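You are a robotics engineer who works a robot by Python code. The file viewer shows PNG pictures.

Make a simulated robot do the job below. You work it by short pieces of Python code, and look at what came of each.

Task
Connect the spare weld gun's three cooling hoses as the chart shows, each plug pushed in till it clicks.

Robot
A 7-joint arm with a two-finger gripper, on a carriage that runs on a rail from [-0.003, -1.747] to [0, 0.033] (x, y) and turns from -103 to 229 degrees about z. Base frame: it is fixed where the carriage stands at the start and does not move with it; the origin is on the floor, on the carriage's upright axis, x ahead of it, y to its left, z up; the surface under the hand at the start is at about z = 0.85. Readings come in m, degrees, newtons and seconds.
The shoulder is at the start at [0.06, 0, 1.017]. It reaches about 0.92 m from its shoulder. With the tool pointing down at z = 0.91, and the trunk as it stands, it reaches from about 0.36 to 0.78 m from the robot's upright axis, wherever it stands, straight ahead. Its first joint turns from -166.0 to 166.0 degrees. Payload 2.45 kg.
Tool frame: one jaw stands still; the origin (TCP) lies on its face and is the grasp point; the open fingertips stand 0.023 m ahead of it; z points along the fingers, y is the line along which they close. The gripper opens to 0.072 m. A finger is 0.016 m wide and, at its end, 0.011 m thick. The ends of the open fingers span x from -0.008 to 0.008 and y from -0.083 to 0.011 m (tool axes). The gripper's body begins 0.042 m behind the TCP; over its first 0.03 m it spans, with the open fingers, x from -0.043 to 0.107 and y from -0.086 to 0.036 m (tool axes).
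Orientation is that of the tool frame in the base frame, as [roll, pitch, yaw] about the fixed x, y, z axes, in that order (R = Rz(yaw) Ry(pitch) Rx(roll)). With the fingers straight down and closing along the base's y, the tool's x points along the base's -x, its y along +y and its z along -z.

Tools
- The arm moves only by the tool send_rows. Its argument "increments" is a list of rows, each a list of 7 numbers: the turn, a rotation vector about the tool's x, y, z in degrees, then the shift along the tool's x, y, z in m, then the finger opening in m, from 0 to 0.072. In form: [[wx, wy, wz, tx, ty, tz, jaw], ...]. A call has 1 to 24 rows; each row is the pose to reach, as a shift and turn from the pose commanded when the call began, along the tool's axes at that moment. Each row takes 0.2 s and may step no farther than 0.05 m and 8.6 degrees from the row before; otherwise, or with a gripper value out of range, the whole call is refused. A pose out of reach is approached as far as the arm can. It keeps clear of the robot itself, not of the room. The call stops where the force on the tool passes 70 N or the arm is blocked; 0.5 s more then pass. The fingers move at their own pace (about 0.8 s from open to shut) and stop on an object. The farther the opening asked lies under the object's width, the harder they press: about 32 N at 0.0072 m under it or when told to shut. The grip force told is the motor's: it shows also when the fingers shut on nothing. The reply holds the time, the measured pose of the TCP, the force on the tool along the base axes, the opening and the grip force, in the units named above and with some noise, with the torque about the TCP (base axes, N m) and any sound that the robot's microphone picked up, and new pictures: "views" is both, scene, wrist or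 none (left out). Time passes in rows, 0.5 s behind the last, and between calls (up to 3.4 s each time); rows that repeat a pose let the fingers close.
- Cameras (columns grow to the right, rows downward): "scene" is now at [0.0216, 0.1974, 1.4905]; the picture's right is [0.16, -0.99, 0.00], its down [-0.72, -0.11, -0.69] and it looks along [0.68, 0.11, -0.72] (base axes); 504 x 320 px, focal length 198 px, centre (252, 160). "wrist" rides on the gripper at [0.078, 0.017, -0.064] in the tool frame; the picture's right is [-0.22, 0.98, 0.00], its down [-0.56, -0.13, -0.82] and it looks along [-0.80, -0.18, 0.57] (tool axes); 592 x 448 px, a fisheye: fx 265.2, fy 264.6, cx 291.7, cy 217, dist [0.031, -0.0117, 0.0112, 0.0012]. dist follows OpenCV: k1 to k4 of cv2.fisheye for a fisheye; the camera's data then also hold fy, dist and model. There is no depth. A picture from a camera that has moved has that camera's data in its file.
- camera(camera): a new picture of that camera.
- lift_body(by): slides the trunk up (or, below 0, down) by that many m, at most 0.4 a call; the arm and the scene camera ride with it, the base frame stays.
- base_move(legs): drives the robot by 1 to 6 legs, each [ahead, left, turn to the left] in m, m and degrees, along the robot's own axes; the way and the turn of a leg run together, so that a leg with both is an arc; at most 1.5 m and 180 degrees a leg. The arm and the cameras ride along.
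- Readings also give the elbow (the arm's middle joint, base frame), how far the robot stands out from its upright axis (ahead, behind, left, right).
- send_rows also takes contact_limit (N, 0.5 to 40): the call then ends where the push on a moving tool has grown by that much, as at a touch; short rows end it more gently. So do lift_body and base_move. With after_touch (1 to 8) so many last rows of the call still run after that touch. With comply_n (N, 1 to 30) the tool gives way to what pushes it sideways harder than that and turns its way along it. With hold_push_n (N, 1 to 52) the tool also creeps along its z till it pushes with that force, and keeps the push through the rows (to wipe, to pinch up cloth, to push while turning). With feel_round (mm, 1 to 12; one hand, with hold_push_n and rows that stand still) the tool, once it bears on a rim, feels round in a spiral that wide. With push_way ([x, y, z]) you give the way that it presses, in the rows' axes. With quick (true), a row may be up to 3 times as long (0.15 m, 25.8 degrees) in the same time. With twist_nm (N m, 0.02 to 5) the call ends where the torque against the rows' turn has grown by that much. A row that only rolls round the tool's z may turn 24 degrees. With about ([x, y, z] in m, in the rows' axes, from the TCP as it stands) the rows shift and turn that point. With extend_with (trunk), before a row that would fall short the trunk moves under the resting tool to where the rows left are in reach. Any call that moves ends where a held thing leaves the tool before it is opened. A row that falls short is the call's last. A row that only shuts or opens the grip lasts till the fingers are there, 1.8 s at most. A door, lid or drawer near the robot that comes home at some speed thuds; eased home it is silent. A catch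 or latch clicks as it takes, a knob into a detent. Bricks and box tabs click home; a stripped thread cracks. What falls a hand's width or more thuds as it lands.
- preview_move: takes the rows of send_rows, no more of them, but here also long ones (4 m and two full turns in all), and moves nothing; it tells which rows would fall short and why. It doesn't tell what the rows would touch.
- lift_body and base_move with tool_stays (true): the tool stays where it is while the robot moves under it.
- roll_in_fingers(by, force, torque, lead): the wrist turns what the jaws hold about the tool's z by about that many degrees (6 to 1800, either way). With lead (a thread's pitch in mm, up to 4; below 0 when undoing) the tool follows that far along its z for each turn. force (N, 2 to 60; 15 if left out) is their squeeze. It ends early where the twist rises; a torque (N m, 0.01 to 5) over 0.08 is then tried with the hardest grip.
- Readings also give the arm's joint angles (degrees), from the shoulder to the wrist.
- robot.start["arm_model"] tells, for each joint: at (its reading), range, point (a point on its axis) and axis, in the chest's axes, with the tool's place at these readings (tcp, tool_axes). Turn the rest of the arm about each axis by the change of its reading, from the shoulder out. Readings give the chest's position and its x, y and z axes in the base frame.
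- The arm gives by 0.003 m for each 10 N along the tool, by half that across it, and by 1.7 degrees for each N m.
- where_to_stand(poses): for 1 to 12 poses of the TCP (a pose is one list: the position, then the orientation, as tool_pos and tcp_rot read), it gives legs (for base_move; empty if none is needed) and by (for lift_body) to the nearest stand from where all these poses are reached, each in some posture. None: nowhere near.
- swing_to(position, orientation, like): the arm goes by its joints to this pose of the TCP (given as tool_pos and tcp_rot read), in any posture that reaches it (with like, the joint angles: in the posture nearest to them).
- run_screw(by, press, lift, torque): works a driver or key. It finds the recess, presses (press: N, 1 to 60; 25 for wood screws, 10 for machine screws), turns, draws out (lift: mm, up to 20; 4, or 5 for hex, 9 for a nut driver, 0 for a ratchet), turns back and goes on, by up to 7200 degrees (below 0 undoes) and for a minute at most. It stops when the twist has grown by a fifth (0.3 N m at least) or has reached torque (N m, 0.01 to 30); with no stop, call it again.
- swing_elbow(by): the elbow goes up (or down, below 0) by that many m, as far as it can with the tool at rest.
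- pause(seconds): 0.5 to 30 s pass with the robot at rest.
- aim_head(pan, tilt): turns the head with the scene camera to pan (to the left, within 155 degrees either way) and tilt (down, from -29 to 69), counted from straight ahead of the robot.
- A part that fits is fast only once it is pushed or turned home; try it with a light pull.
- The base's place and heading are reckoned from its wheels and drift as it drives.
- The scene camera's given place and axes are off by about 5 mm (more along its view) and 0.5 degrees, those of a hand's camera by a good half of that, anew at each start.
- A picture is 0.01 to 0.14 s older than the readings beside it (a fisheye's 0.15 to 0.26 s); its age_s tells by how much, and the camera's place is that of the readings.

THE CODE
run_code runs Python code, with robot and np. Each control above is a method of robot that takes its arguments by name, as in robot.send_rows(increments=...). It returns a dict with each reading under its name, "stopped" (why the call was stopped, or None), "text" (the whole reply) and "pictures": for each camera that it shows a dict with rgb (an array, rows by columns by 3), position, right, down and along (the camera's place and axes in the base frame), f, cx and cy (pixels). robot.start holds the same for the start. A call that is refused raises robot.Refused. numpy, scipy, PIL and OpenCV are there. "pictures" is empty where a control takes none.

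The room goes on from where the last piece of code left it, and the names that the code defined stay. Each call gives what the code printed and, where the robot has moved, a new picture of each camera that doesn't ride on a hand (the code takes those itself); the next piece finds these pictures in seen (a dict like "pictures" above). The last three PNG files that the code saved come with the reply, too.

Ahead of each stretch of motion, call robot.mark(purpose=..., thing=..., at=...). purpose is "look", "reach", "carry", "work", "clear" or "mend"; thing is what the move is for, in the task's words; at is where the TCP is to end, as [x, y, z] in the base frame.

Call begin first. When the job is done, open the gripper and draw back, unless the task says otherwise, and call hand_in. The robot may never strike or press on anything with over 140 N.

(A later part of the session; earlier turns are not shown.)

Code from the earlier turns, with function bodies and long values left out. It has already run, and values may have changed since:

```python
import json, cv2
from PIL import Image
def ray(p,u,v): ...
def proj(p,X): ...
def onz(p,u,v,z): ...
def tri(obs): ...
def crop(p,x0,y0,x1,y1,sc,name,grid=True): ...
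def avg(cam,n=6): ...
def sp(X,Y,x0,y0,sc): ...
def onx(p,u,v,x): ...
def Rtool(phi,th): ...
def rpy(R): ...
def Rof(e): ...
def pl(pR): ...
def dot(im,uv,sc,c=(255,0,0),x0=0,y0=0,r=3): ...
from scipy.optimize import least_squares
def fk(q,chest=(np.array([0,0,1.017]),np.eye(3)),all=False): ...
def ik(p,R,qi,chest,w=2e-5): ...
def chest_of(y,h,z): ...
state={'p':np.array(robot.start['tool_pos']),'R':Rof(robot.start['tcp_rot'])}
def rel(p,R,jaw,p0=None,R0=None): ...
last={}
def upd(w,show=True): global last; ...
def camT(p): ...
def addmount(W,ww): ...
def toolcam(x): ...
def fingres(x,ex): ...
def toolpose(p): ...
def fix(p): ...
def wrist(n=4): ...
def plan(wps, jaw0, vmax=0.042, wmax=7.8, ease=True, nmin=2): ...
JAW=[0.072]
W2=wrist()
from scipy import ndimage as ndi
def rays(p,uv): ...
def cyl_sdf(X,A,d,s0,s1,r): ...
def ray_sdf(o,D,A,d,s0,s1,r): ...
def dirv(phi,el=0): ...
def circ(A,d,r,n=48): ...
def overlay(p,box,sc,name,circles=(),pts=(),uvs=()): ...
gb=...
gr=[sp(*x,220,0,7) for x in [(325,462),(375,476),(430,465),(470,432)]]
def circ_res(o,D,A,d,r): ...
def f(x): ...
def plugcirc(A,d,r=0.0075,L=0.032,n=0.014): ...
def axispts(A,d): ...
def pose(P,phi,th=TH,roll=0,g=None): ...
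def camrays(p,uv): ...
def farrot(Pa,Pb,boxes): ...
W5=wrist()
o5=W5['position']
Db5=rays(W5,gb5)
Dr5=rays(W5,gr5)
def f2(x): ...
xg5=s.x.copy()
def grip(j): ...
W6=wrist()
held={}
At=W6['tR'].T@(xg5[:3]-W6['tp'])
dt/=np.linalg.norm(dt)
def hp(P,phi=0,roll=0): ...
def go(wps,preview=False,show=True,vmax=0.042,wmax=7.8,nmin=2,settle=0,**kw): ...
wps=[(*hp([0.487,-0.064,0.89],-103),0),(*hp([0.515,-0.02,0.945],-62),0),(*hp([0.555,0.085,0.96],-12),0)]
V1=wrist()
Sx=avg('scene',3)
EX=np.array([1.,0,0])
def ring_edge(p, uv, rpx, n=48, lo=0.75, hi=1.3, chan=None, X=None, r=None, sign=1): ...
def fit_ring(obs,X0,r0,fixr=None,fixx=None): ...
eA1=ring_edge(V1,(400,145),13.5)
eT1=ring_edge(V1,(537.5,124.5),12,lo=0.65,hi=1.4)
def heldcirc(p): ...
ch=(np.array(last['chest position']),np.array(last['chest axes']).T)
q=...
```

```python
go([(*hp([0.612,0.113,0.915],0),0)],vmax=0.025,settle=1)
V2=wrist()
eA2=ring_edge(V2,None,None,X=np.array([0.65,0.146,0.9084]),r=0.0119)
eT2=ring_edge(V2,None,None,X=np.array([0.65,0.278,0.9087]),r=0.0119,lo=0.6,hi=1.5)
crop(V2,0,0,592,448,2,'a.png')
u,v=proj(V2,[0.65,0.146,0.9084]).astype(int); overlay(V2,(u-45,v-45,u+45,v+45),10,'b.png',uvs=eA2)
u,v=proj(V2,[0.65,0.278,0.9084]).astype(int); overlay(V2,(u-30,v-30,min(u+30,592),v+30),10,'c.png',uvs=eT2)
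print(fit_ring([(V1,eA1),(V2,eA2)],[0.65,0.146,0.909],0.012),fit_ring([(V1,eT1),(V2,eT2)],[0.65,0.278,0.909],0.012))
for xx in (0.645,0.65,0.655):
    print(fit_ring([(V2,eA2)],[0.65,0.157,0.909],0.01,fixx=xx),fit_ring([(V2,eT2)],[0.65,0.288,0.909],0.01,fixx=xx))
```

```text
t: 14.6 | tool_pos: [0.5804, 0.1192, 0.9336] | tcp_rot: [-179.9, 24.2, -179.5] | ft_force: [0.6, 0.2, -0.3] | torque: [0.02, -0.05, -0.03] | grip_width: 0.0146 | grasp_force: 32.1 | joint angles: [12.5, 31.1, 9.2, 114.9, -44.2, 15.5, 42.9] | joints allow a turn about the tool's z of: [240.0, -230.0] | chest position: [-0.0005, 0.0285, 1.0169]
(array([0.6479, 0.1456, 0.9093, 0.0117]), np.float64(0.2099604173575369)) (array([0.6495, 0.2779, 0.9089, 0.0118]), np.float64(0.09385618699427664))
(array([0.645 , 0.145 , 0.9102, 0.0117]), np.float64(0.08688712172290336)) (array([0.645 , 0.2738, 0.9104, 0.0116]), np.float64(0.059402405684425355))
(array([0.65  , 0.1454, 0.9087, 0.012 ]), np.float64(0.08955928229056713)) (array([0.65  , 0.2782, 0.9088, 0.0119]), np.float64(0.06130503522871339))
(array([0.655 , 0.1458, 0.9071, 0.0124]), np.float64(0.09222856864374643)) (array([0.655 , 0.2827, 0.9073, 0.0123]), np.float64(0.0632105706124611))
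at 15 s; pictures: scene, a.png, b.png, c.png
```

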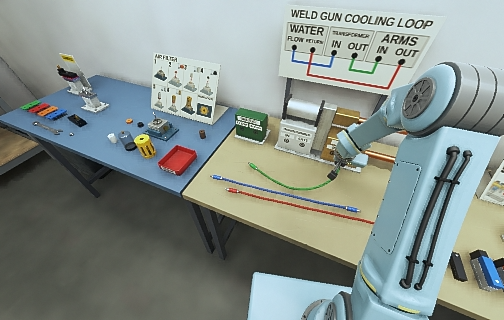

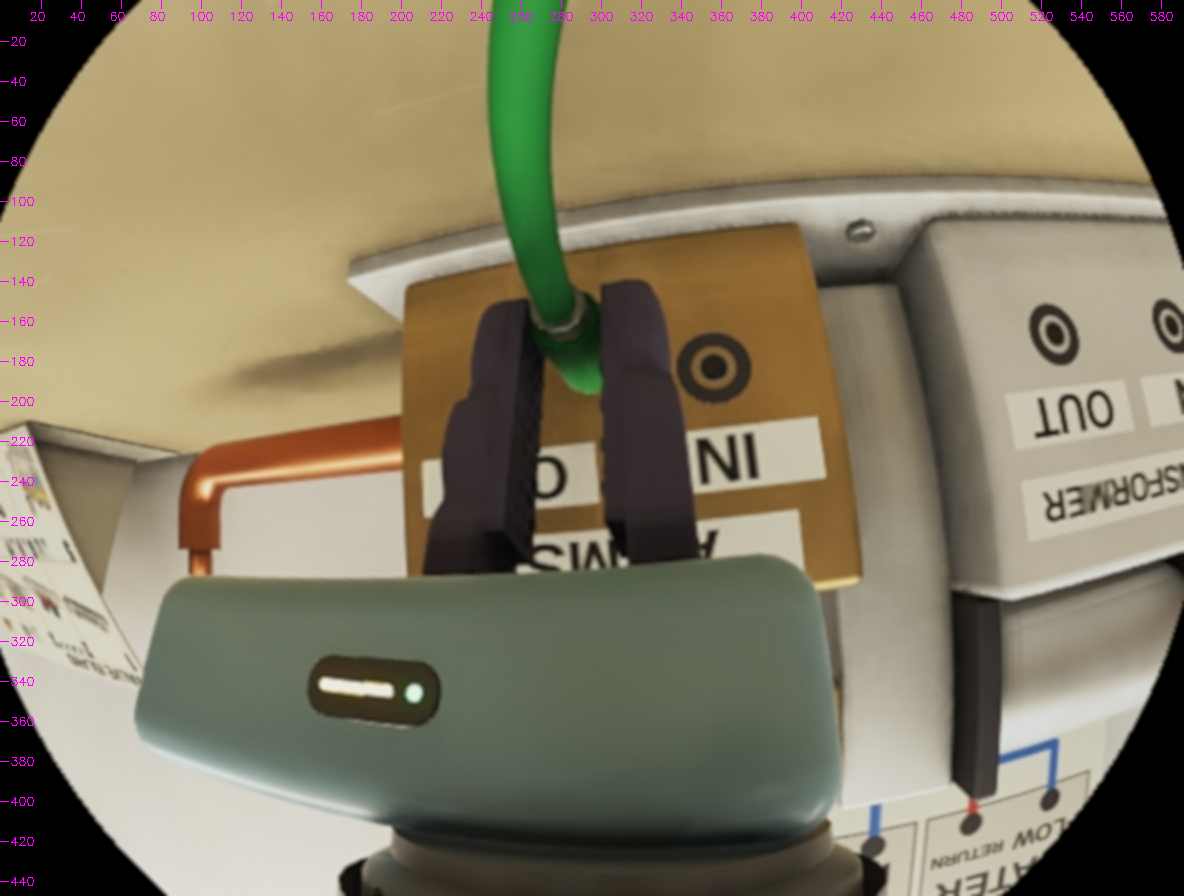

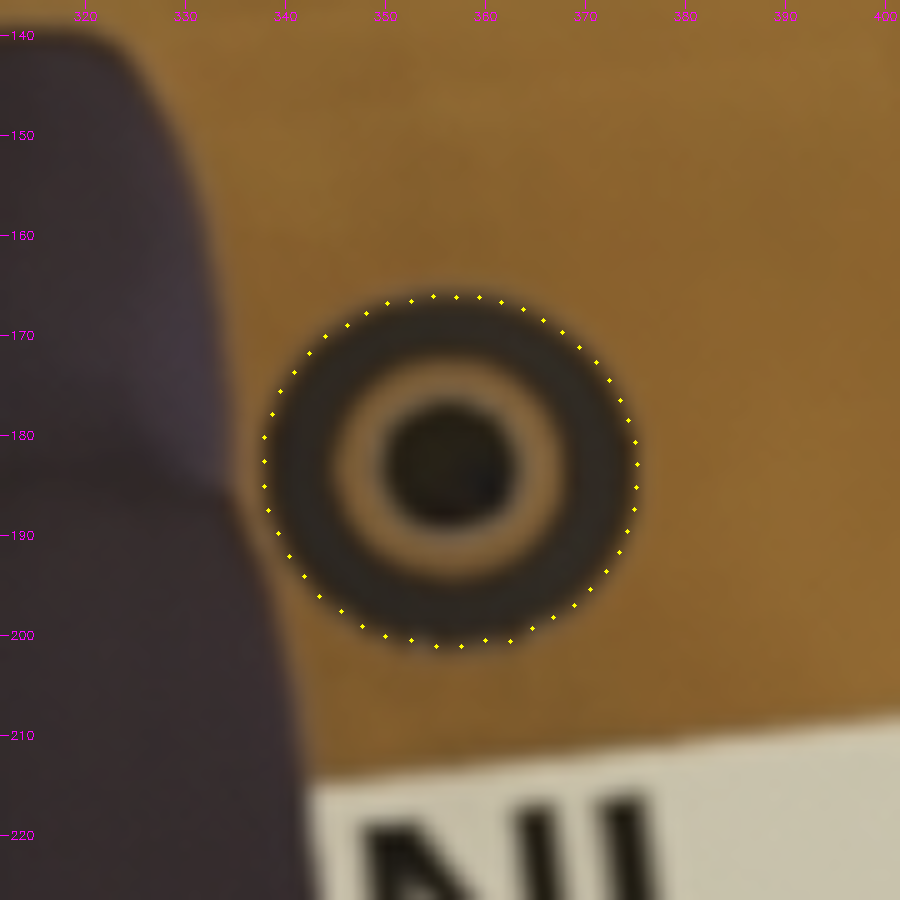

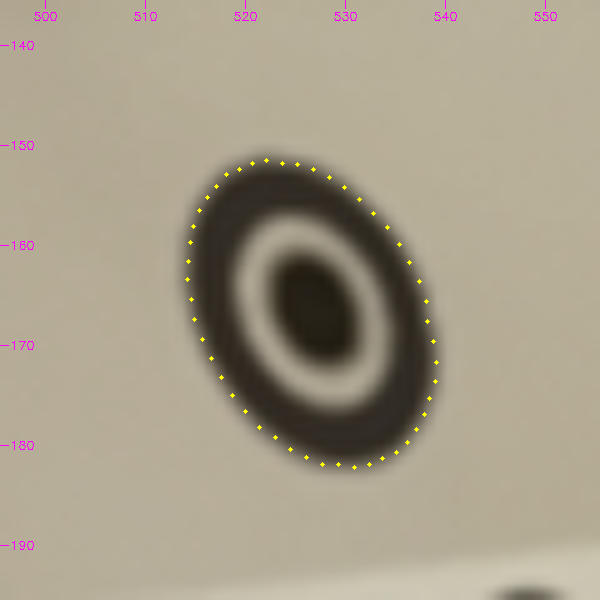

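```python
PORT={'A_IN':np.array([0.649,0.1454,0.9090]),'T_OUT':np.array([0.6493,0.2777,0.9090])}
def plugpos(p=None):
    t,R=(state['p'],state['R']) if p is None else (p['tp'],p['tR'])
    th=np.radians(held['th']); d=R@[-np.cos(th),0,np.sin(th)]; A=t+R@held['A']; return A,d,A+0.0127*d
P=PORT['A_IN']
go([(*hp(P+[-0.026,-0.008,0.001]),0),(*hp(P+[-0.017,0,0]),0)],vmax=0.014,settle=1)
V3=wrist(); A_,d_,tip=plugpos(); print(tip-P,d_)
overlay(V3,(230,120,350,240),9,'a.png',heldcirc(V3)+[(P,EX,0.0119,(0,255,255)),(P,EX,0.0042,(0,255,255))])
print(last['text'])
```

```text
t: 16.0 | tool_pos: [0.5995, 0.1534, 0.9267] | tcp_rot: [-179.7, 23.2, 179.8] | ft_force: [-8.9, -1.9, -0.4] | torque: [-0.08, 0.12, -0.2] | grip_width: 0.0146 | grasp_force: 31.9 | joint angles: [9.0, 34.5, 9.5, 109.5, -43.5, 19.8, 43.0] | joints allow a turn about the tool's z of: [240.0, -230.0] | chest position: [0.0009, 0.0285, 1.0181]
[-0.0074 -0.0003 -0.0001] [ 0.9999 -0.005  -0.012 ]
t: 16.0
tool_pos: [0.5995, 0.1534, 0.9267]
tcp_rot: [-179.7, 23.2, 179.8]
ft_force: [-8.9, -1.9, -0.4]
torque: [-0.08, 0.12, -0.2]
grip_width: 0.0146
grasp_force: 31.9
joint angles: [9.0, 34.5, 9.5, 109.5, -43.5, 19.8, 43.0]
elbow: [0.3151, 0.0787, 1.3282]
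joints allow a turn about the tool's z of: [240.0, -230.0]
trunk travel left (down, up): [-0.5, 0.09]
robot x, y, heading: [0.0003, 0.0275, 15.1]
stands out: [0.635, 0.633, 0.237, 1.951]
chest position: [0.0009, 0.0285, 1.0181]
chest axes: [[0.9662, 0.2578, 0.0007], [-0.2578, 0.9662, 0.0001], [-0.0006, -0.0002, 1.0]]
head pan, tilt: [8.9, 46.5]
at 17 s; pictures: scene, a.png
```

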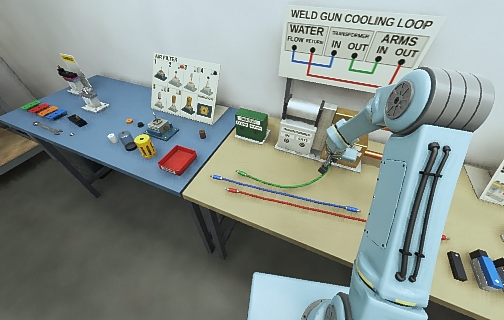

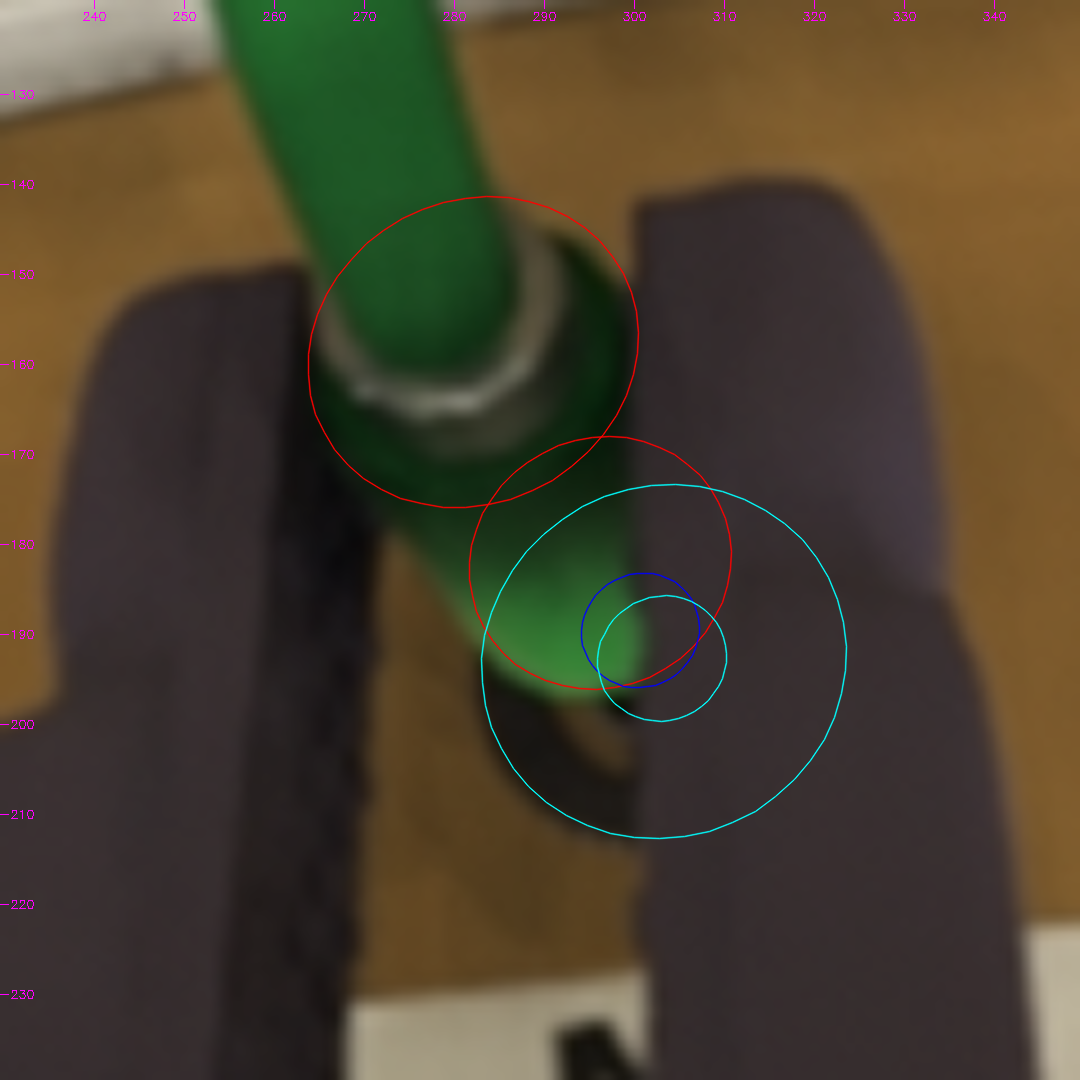

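```python
def enh(p,box,sc,name):
    x0,y0,x1,y1=box; g=p['rgb'].astype(float).mean(2); g=ndi.gaussian_filter(g,0.7)-ndi.gaussian_filter(g,6)
    g=np.clip(128+g*18,0,255).astype(np.uint8); crop(np.dstack([g]*3),x0,y0,x1,y1,sc,name)
enh(W5,(370,100,480,180),9,'a.png'); enh(V1,(50,20,260,170),5,'b.png')
print('screw',tri([(V1,454,90.5),(V2,429.5,114.5)]))
crop(W5,0,95,135,195,9,'c.png')
```

```text
screw (array([0.6658, 0.2144, 0.8537]), [array([-0.1,  0.2]), array([ 0.1, -0.3])])
at 17 s; pictures: a.png, b.png, c.png
```

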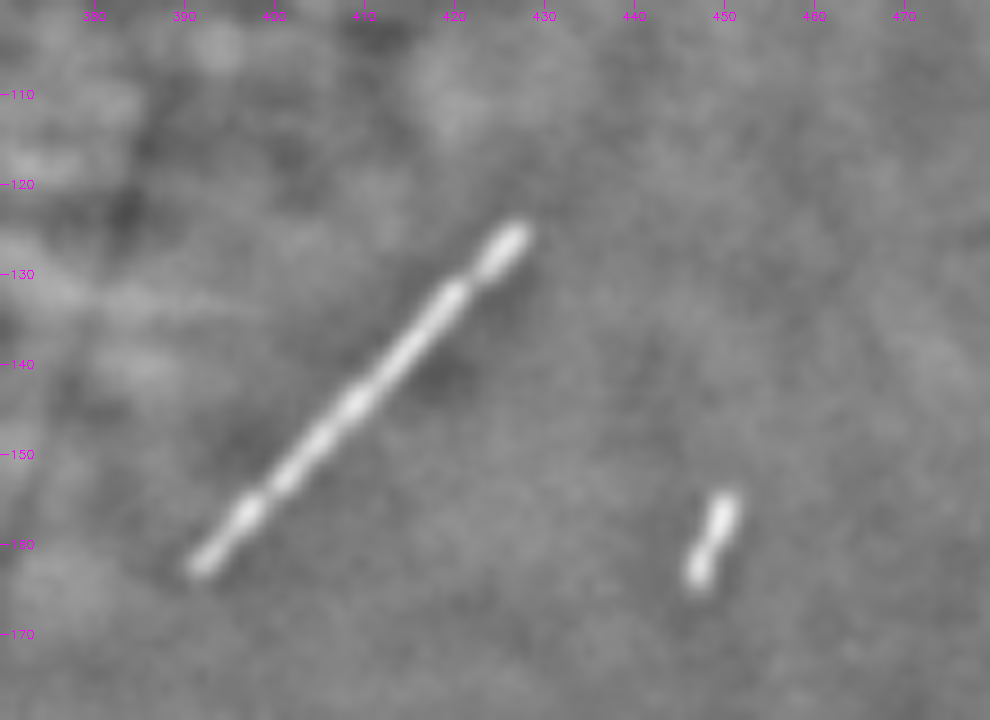

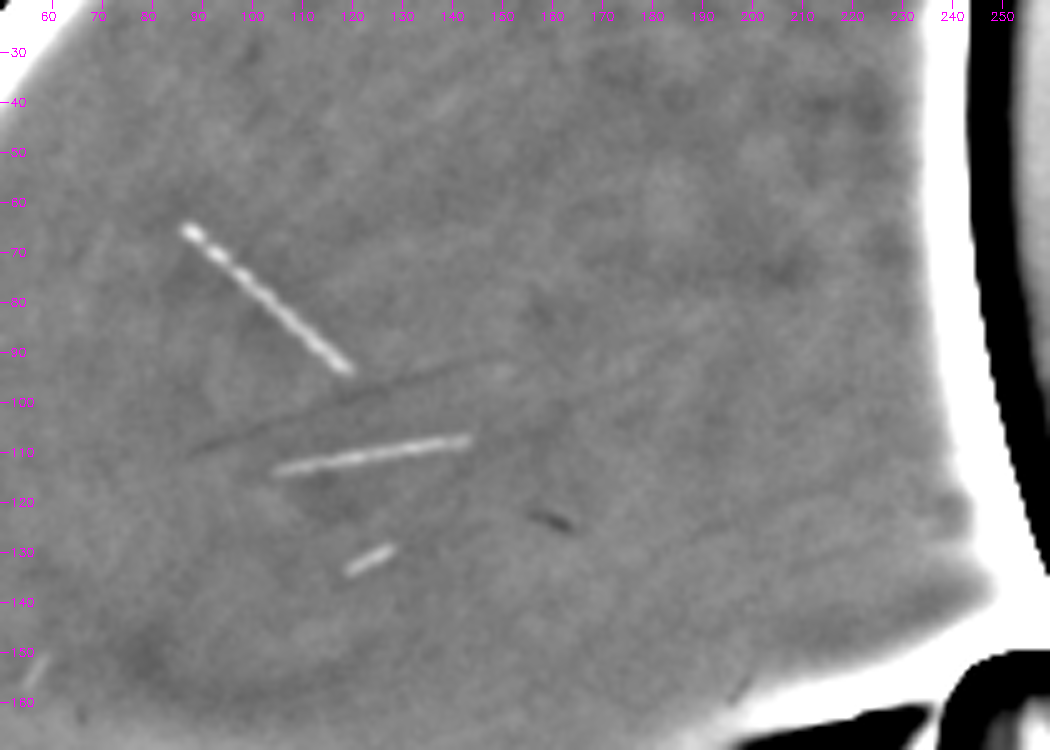

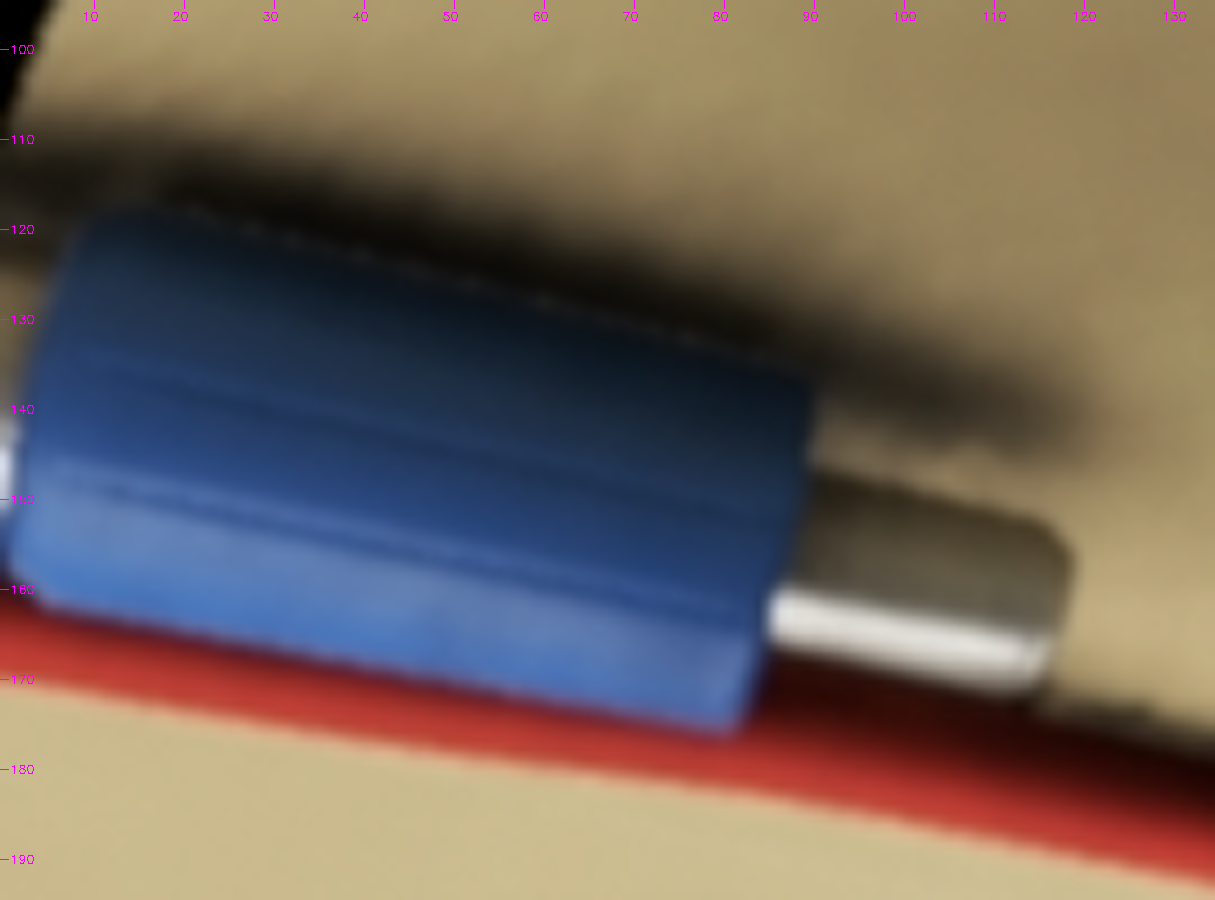

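```python
for a,b in [((526,226),(470,441)),((192,575),(276,471)),((727,495),(394,549)),((696,587),(347,573))]:
    print(tri([(W5,*sp(*a,370,100,9)),(V1,*sp(*b,50,20,5))]))
bb5=[sp(*x,0,95,9) for x in [(12,560),(45,603),(250,648),(500,698),(730,738),(760,680),(795,520),(815,400),(760,360),(500,290),(200,215),(95,215),(45,320)]]
bn5=[sp(*x,0,95,9) for x in [(830,470),(940,492),(1040,518),(1073,560),(1055,655),(1020,693),(900,675),(790,650)]]
Db=rays(W2,gb);Dr=rays(W2,gr)
Dbb=rays(W5,bb5);Dbn=rays(W5,bn5)
for zt in (0.850,0.848,0.846):
    def f(x):
        A=np.array([x[0],x[1],zt+x[3]]);d=dirv(x[2])
        return 1000*np.r_[ray_sdf(o5,Dbb,A,d,-x[4],0,x[3]),ray_sdf(o5,Dbn,A,d,-0.01,x[5],x[6])]
    s=least_squares(f,[0.444,0.02,-83,0.0075,0.032,0.014,0.004],x_scale=[.001,.001,1,.001,.001,.001,.001],bounds=([0,-1,-100,.005,.02,.008,.002],[1,1,-70,.01,.04,.02,.006]));print(zt,s.x,np.abs(s.fun).max())
    r_,L_=s.x[3],s.x[4]
    def f(x):
        A=np.array([x[0],x[1],zt+r_]);d=dirv(x[2])
        return 1000*np.r_[ray_sdf(o5,Db5,A,d,-L_,0,r_),circ_res(o5,Dr5,A-d*L_,d,r_-x[3])]
    s=least_squares(f,[.485,-.066,-107,0.0008],x_scale=[.001,.001,1,.001]);A=np.array([*s.x[:2],zt+r_]);print('   ',s.x,s.fun.round(1),W5['tR'].T@(A-W5['tp']))
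```

```text
(array([ 0.5535, -0.0566,  0.8511]), [array([0.4, 0.5]), array([-0. , -0.3])])
(array([ 0.5317, -0.0929,  0.8511]), [array([0.4, 0.4]), array([-0. , -0.3])])
(array([ 0.5663, -0.1003,  0.851 ]), [array([0.9, 0.8]), array([-0.1, -0.6])])
(array([ 0.5651, -0.1174,  0.8509]), [array([0.5, 0.4]), array([-0.1, -0.3])])
0.85 [  0.4429   0.0206 -81.5915   0.0078   0.0307   0.0131   0.0039] 0.23662738324292318
    [   0.4852   -0.0651 -106.1357    0.0012] [-0.1  0.2  0.1 -0.  -0.2 -0.1 -0.1 -0.1  0.   0.1  0.1  0.  -0.1] [-0.0203 -0.0083  0.028 ]
0.848 [  0.4391   0.0196 -81.5914   0.0081   0.0319   0.0136   0.004 ] 0.24560505949453199
    [   0.483    -0.0694 -106.1422    0.0012] [-0.1  0.2  0.2 -0.  -0.2 -0.1 -0.1 -0.2  0.   0.1  0.1  0.  -0.1] [-0.024  -0.0091  0.0314]
0.846 [  0.4353   0.0185 -81.5907   0.0084   0.0331   0.0141   0.0042] 0.25483750499445507
    [   0.4809   -0.0738 -106.1314    0.0013] [-0.2  0.2  0.2 -0.  -0.2 -0.1 -0.1 -0.2 -0.   0.1  0.1  0.  -0.1] [-0.0277 -0.0098  0.0349]
at 17 s; pictures: none, as the robot has not moved
```

```python
crop(V3,0,0,592,448,2,'a.png')
def rectify(p,x,y0,y1,z0,z1,res=0.00025):
    ys=np.arange(y1,y0,-res);zs=np.arange(z1,z0,-res);Y,Z=np.meshgrid(ys,zs)
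    X=np.stack([np.full_like(Y,x),Y,Z],-1)-p['position']
    c=np.stack([X@p['right'],X@p['down'],X@p['along']],-1);r=np.hypot(c[...,0],c[...,1]);th=np.arctan2(r,c[...,2]);k=p['dist']
    td=th*(1+k[0]*th**2+k[1]*th**4+k[2]*th**6+k[3]*th**8)
    return cv2.remap(p['rgb'],(p['cx']+p['f']*td*c[...,0]/r).astype(np.float32),(p['cy']+p['fy']*td*c[...,1]/r).astype(np.float32),cv2.INTER_CUBIC)
ims=[rectify(p,0.649,0.02,0.40,0.835,1.0,0.0003) for p in (V1,V2,V3)]
Image.fromarray(np.vstack(ims)).save('b.png')
Image.fromarray(np.dstack([cv2.cvtColor(i,cv2.COLOR_RGB2GRAY) for i in ims])).save('c.png')
```

```text
at 17 s; pictures: a.png, b.png, c.png
```

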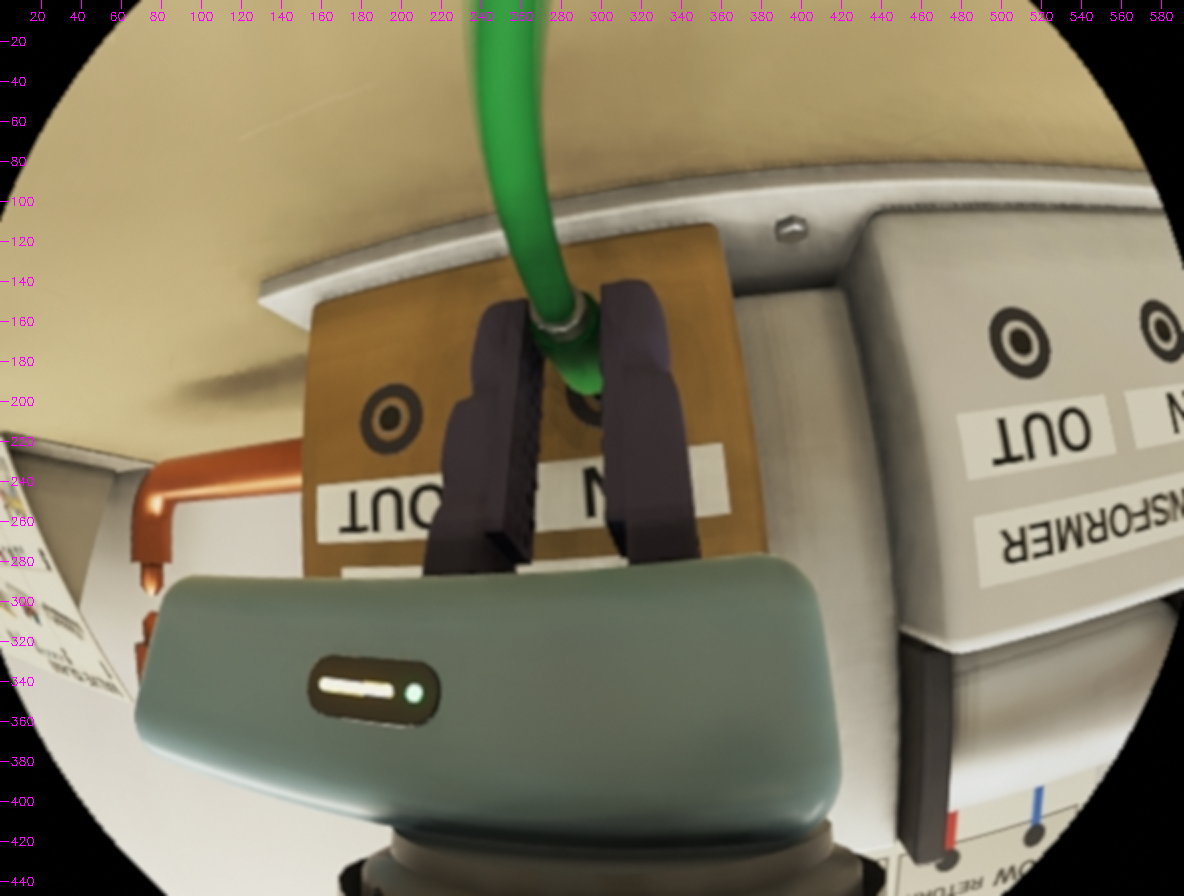

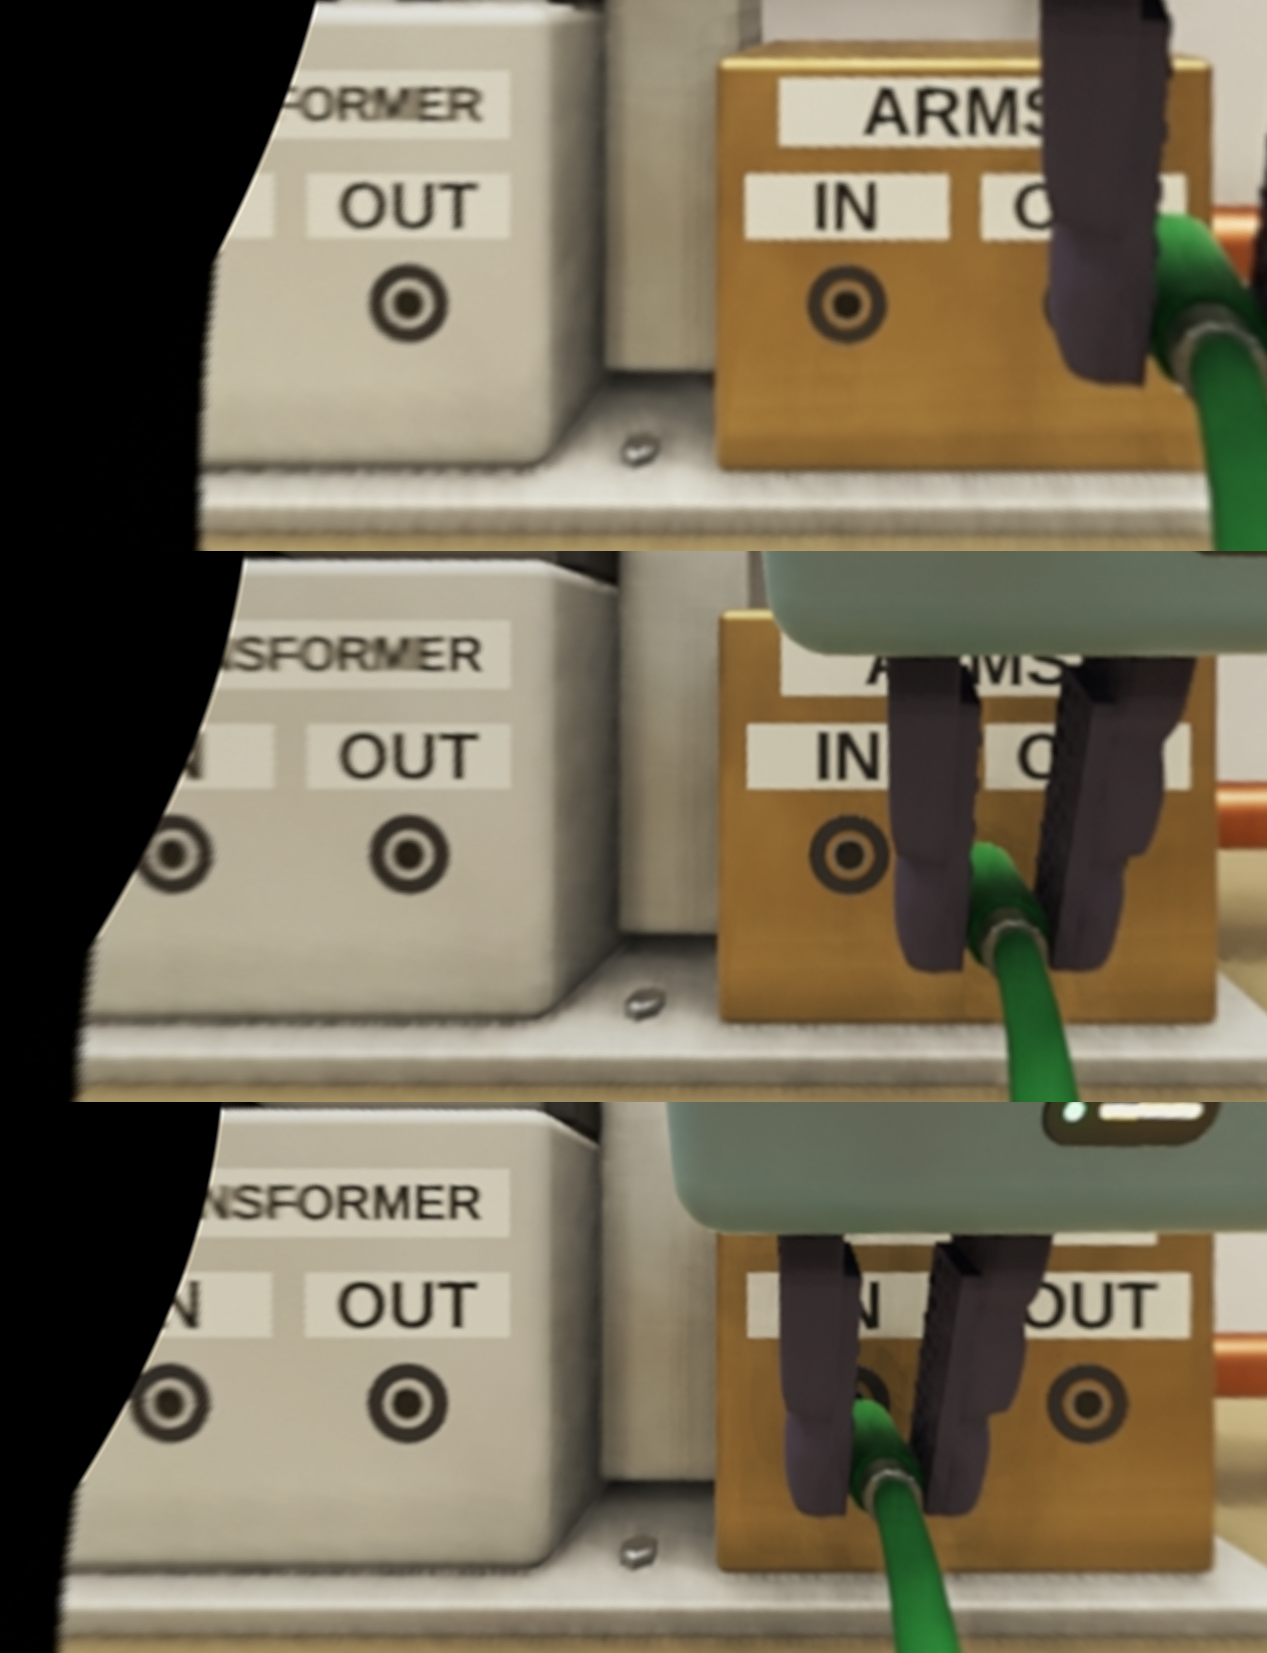

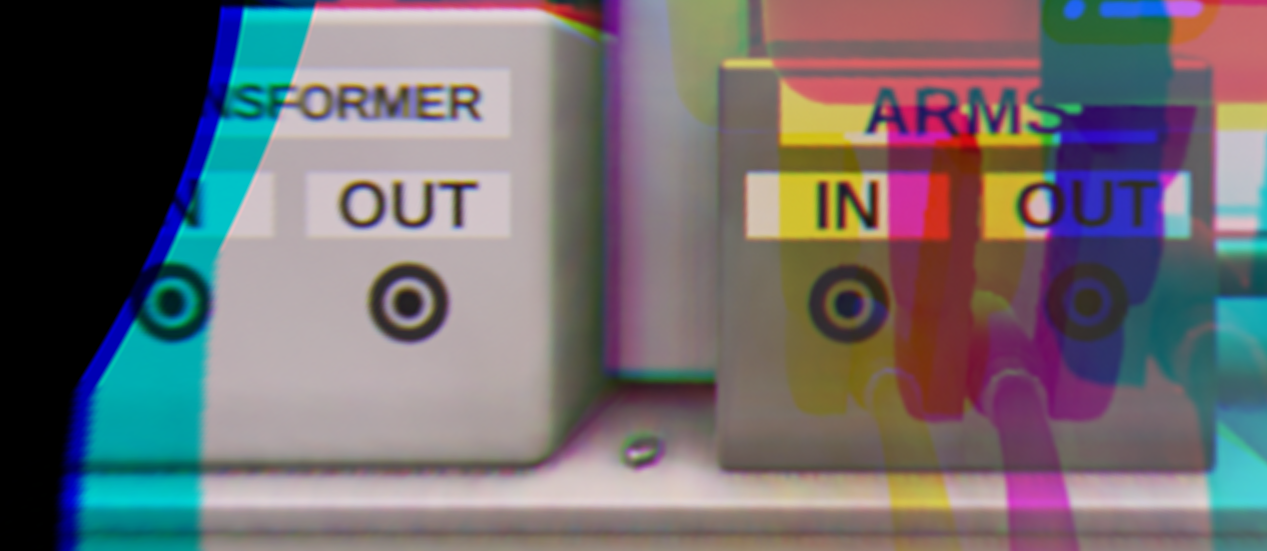

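```python
def dtool():
    t=np.radians(held['th']); return [float(-np.cos(t)),0.0,float(np.sin(t))]
robot.mark(purpose='work',thing='green hose plug into ARMS IN',at=[float(x) for x in hp(P)[0]])
w=upd(robot.send_rows(increments=[[0,0,0,0,0,0,0.0]]*2,hold_push_n=22,feel_round=4,push_way=dtool()))
V4=wrist(); A_,d_,tip=plugpos(); print('shoulder-port',A_-P,d_)
overlay(V4,(230,120,350,240),9,'a.png',heldcirc(V4)+[(P,EX,0.0119,(0,255,255)),(P,EX,0.0042,(0,255,255))])
```

```text
t: 22.6 | tool_pos: [0.6133, 0.1527, 0.9286] | tcp_rot: [179.3, 23.4, -179.3] | ft_force: [-5.1, -0.9, 1.8] | mean force: [-8.54, -0.46, -0.09] | torque: [0.01, 0.01, -0.09] | grip_width: 0.0146 | grasp_force: 31.4 | joint angles: [11.7, 35.6, 12.4, 106.8, -42.4, 21.2, 39.0] | joints allow a turn about the tool's z of: [240.0, -230.0] | the tool went since the first touch: [0.0138, 0.0004, 0.0027] | chest position: [0.0012, 0.0287, 1.0181] | heard: snap | stopped in row 2: it sank and bears again, or is held from two sides; the commanded pose is now the measured one
shoulder-port [-0.0061 -0.0002  0.0033] [ 0.9998  0.0156 -0.0097]
at 23 s; pictures: scene, a.png
```

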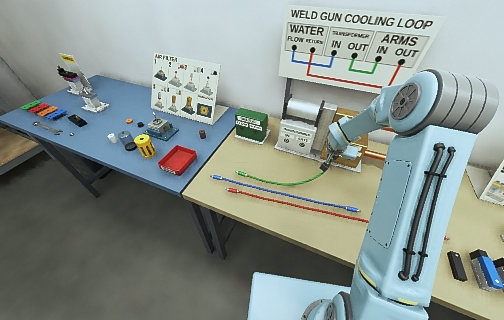

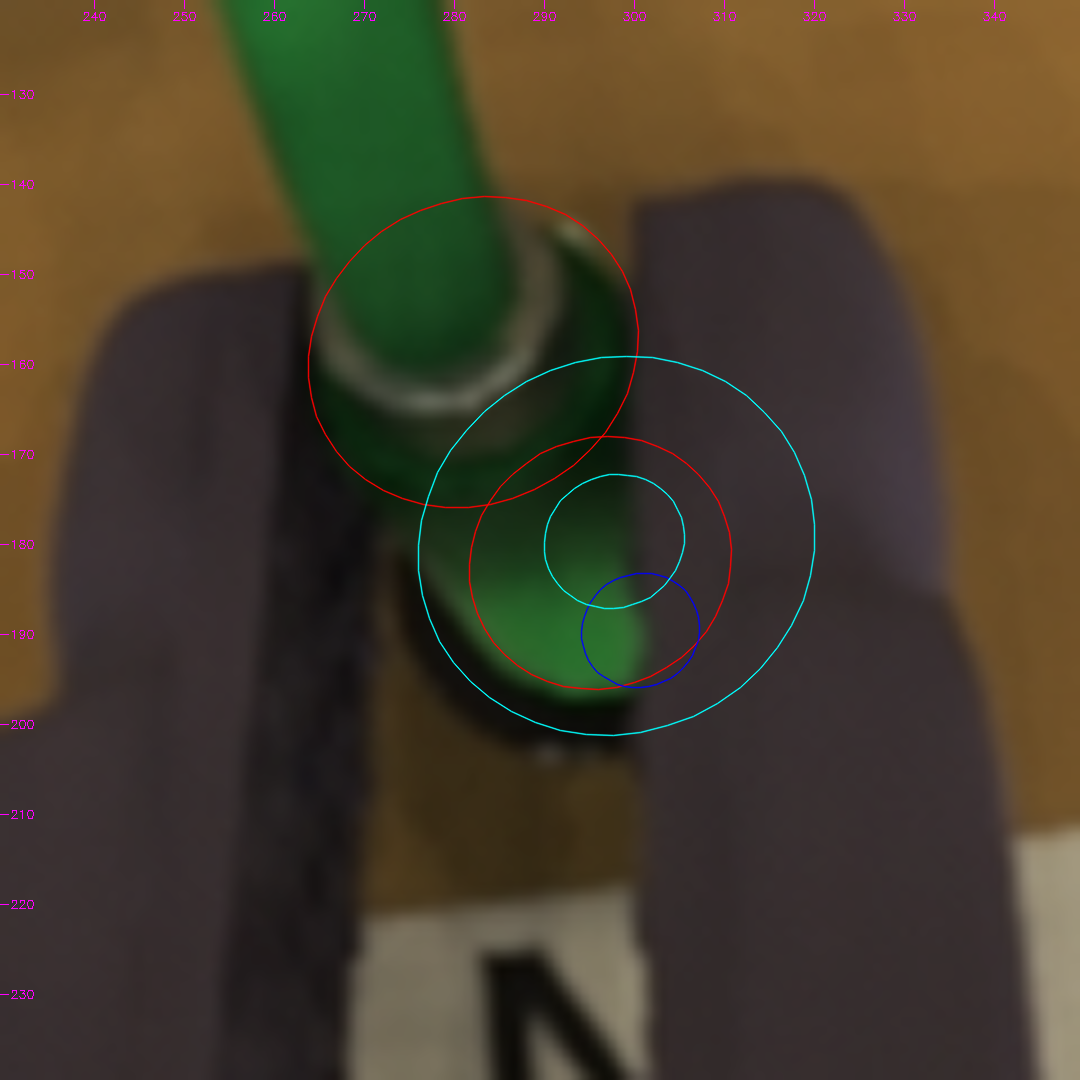

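```python
print('A_t seated',V4['tR'].T@(P-V4['tp']))
def pull(n=6,step=0.001,lim=11):
    p0=state['p'].copy(); b=state['R'].T@np.array([-1.,0,0])
    w=upd(robot.send_rows(increments=[[0,0,0,*[float(x) for x in b*step*(i+1)],0.0] for i in range(n)],contact_limit=lim))
    return w
pull()
V5=wrist(); print('moved',V5['tp']-V4['tp'],'A_t',V5['tR'].T@(P-V5['tp']))
overlay(V5,(230,120,350,240),9,'a.png',heldcirc(V5)+[(P,EX,0.0119,(0,255,255)),(P,EX,0.0042,(0,255,255))])
Sx=avg('scene',3);crop(Sx,190,110,380,230,7,'b.png')
```

```text
A_t seated [-0.0255 -0.0073  0.0331]
t: 24.4 | tool_pos: [0.6131, 0.1525, 0.9284] | tcp_rot: [179.3, 23.6, -178.9] | ft_force: [-0.1, 0.2, 0.4] | torque: [0.0, -0.04, -0.01] | grip_width: 0.0146 | grasp_force: 31.9 | joint angles: [11.4, 35.5, 12.0, 107.1, -42.5, 20.7, 39.2] | joints allow a turn about the tool's z of: [240.0, -230.0] | chest position: [-0.0002, 0.0294, 1.0176] | stopped in row 6: the force on the tool changed by as much as was asked; the commanded pose now lies on the row's line, as far along as the tool got
moved [ 0.0003  0.0004 -0.0001] A_t [-0.0251 -0.0079  0.033 ]
at 24 s; pictures: scene, a.png, b.png
```

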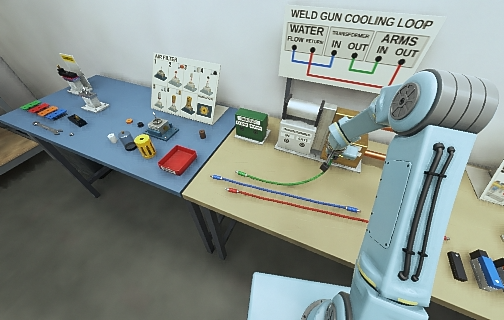

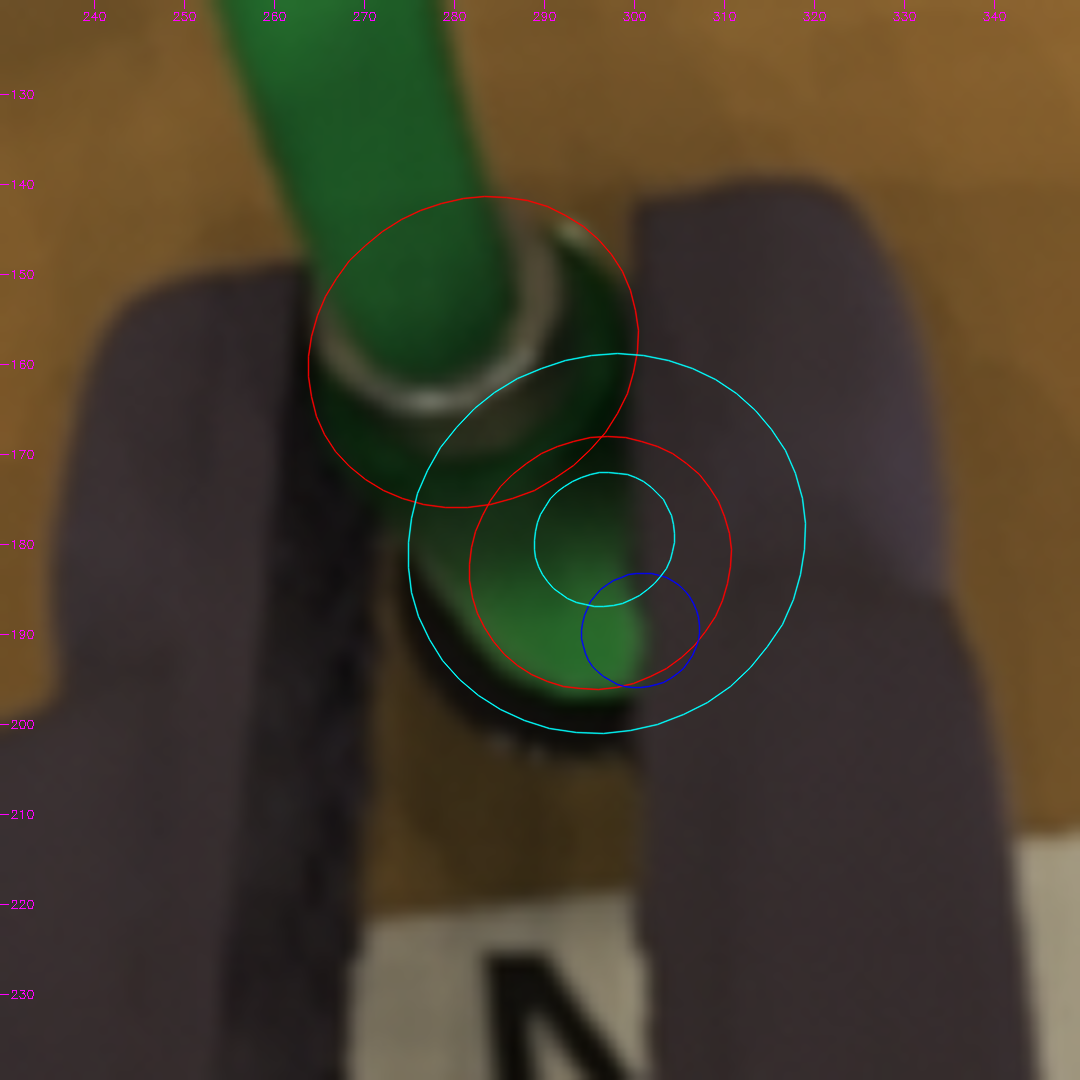

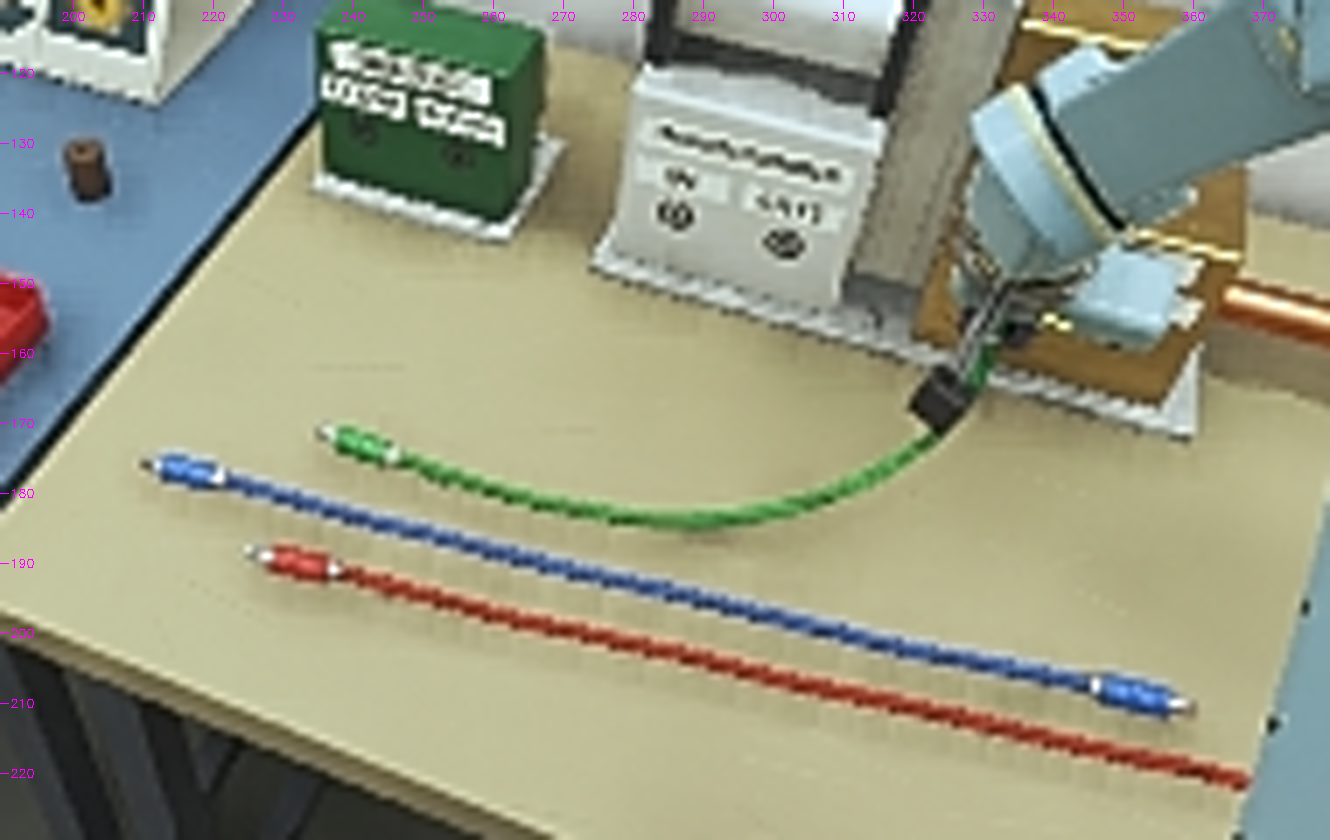

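```python
Sx=avg('scene',3);crop(Sx,195,150,295,210,13,'a.png')
# correct the scene camera on the ports measured by the hand camera
for n,uv in dict(T_OUT=sp(785,243,190,110,7),T_IN=sp(676,215,190,110,7),RET=sp(459,156,190,110,7),FLOW=sp(364,131,190,110,7)).items(): print(n,onx(Sx,*uv,0.649))
for n,uv in dict(g_tip=sp(315,432,190,110,7),g_col=sp(394,454,190,110,7),b_tip=sp(141,463,190,110,7),b_col=sp(221,476,190,110,7),r_tip=sp(247,552,190,110,7),r_col=sp(334,569,190,110,7),br_tip=sp(1196,709,190,110,7),br_col=sp(1097,686,190,110,7)).items(): print(n,onz(Sx,*uv,0.857))
```

```text
T_OUT [0.649  0.289  0.9102]
T_IN [0.649  0.3597 0.9086]
RET [0.649  0.511  0.9078]
FLOW [0.649  0.582  0.9067]
g_tip [0.431  0.5105 0.857 ]
g_col [0.4348 0.46   0.857 ]
b_tip [0.3685 0.5929 0.857 ]
b_col [0.379  0.5451 0.857 ]
r_tip [0.3381 0.5048 0.857 ]
r_col [0.3476 0.4555 0.857 ]
br_tip [0.4483 0.0171 0.857 ]
br_col [0.4417 0.0644 0.857 ]
at 24 s; pictures: a.png
```

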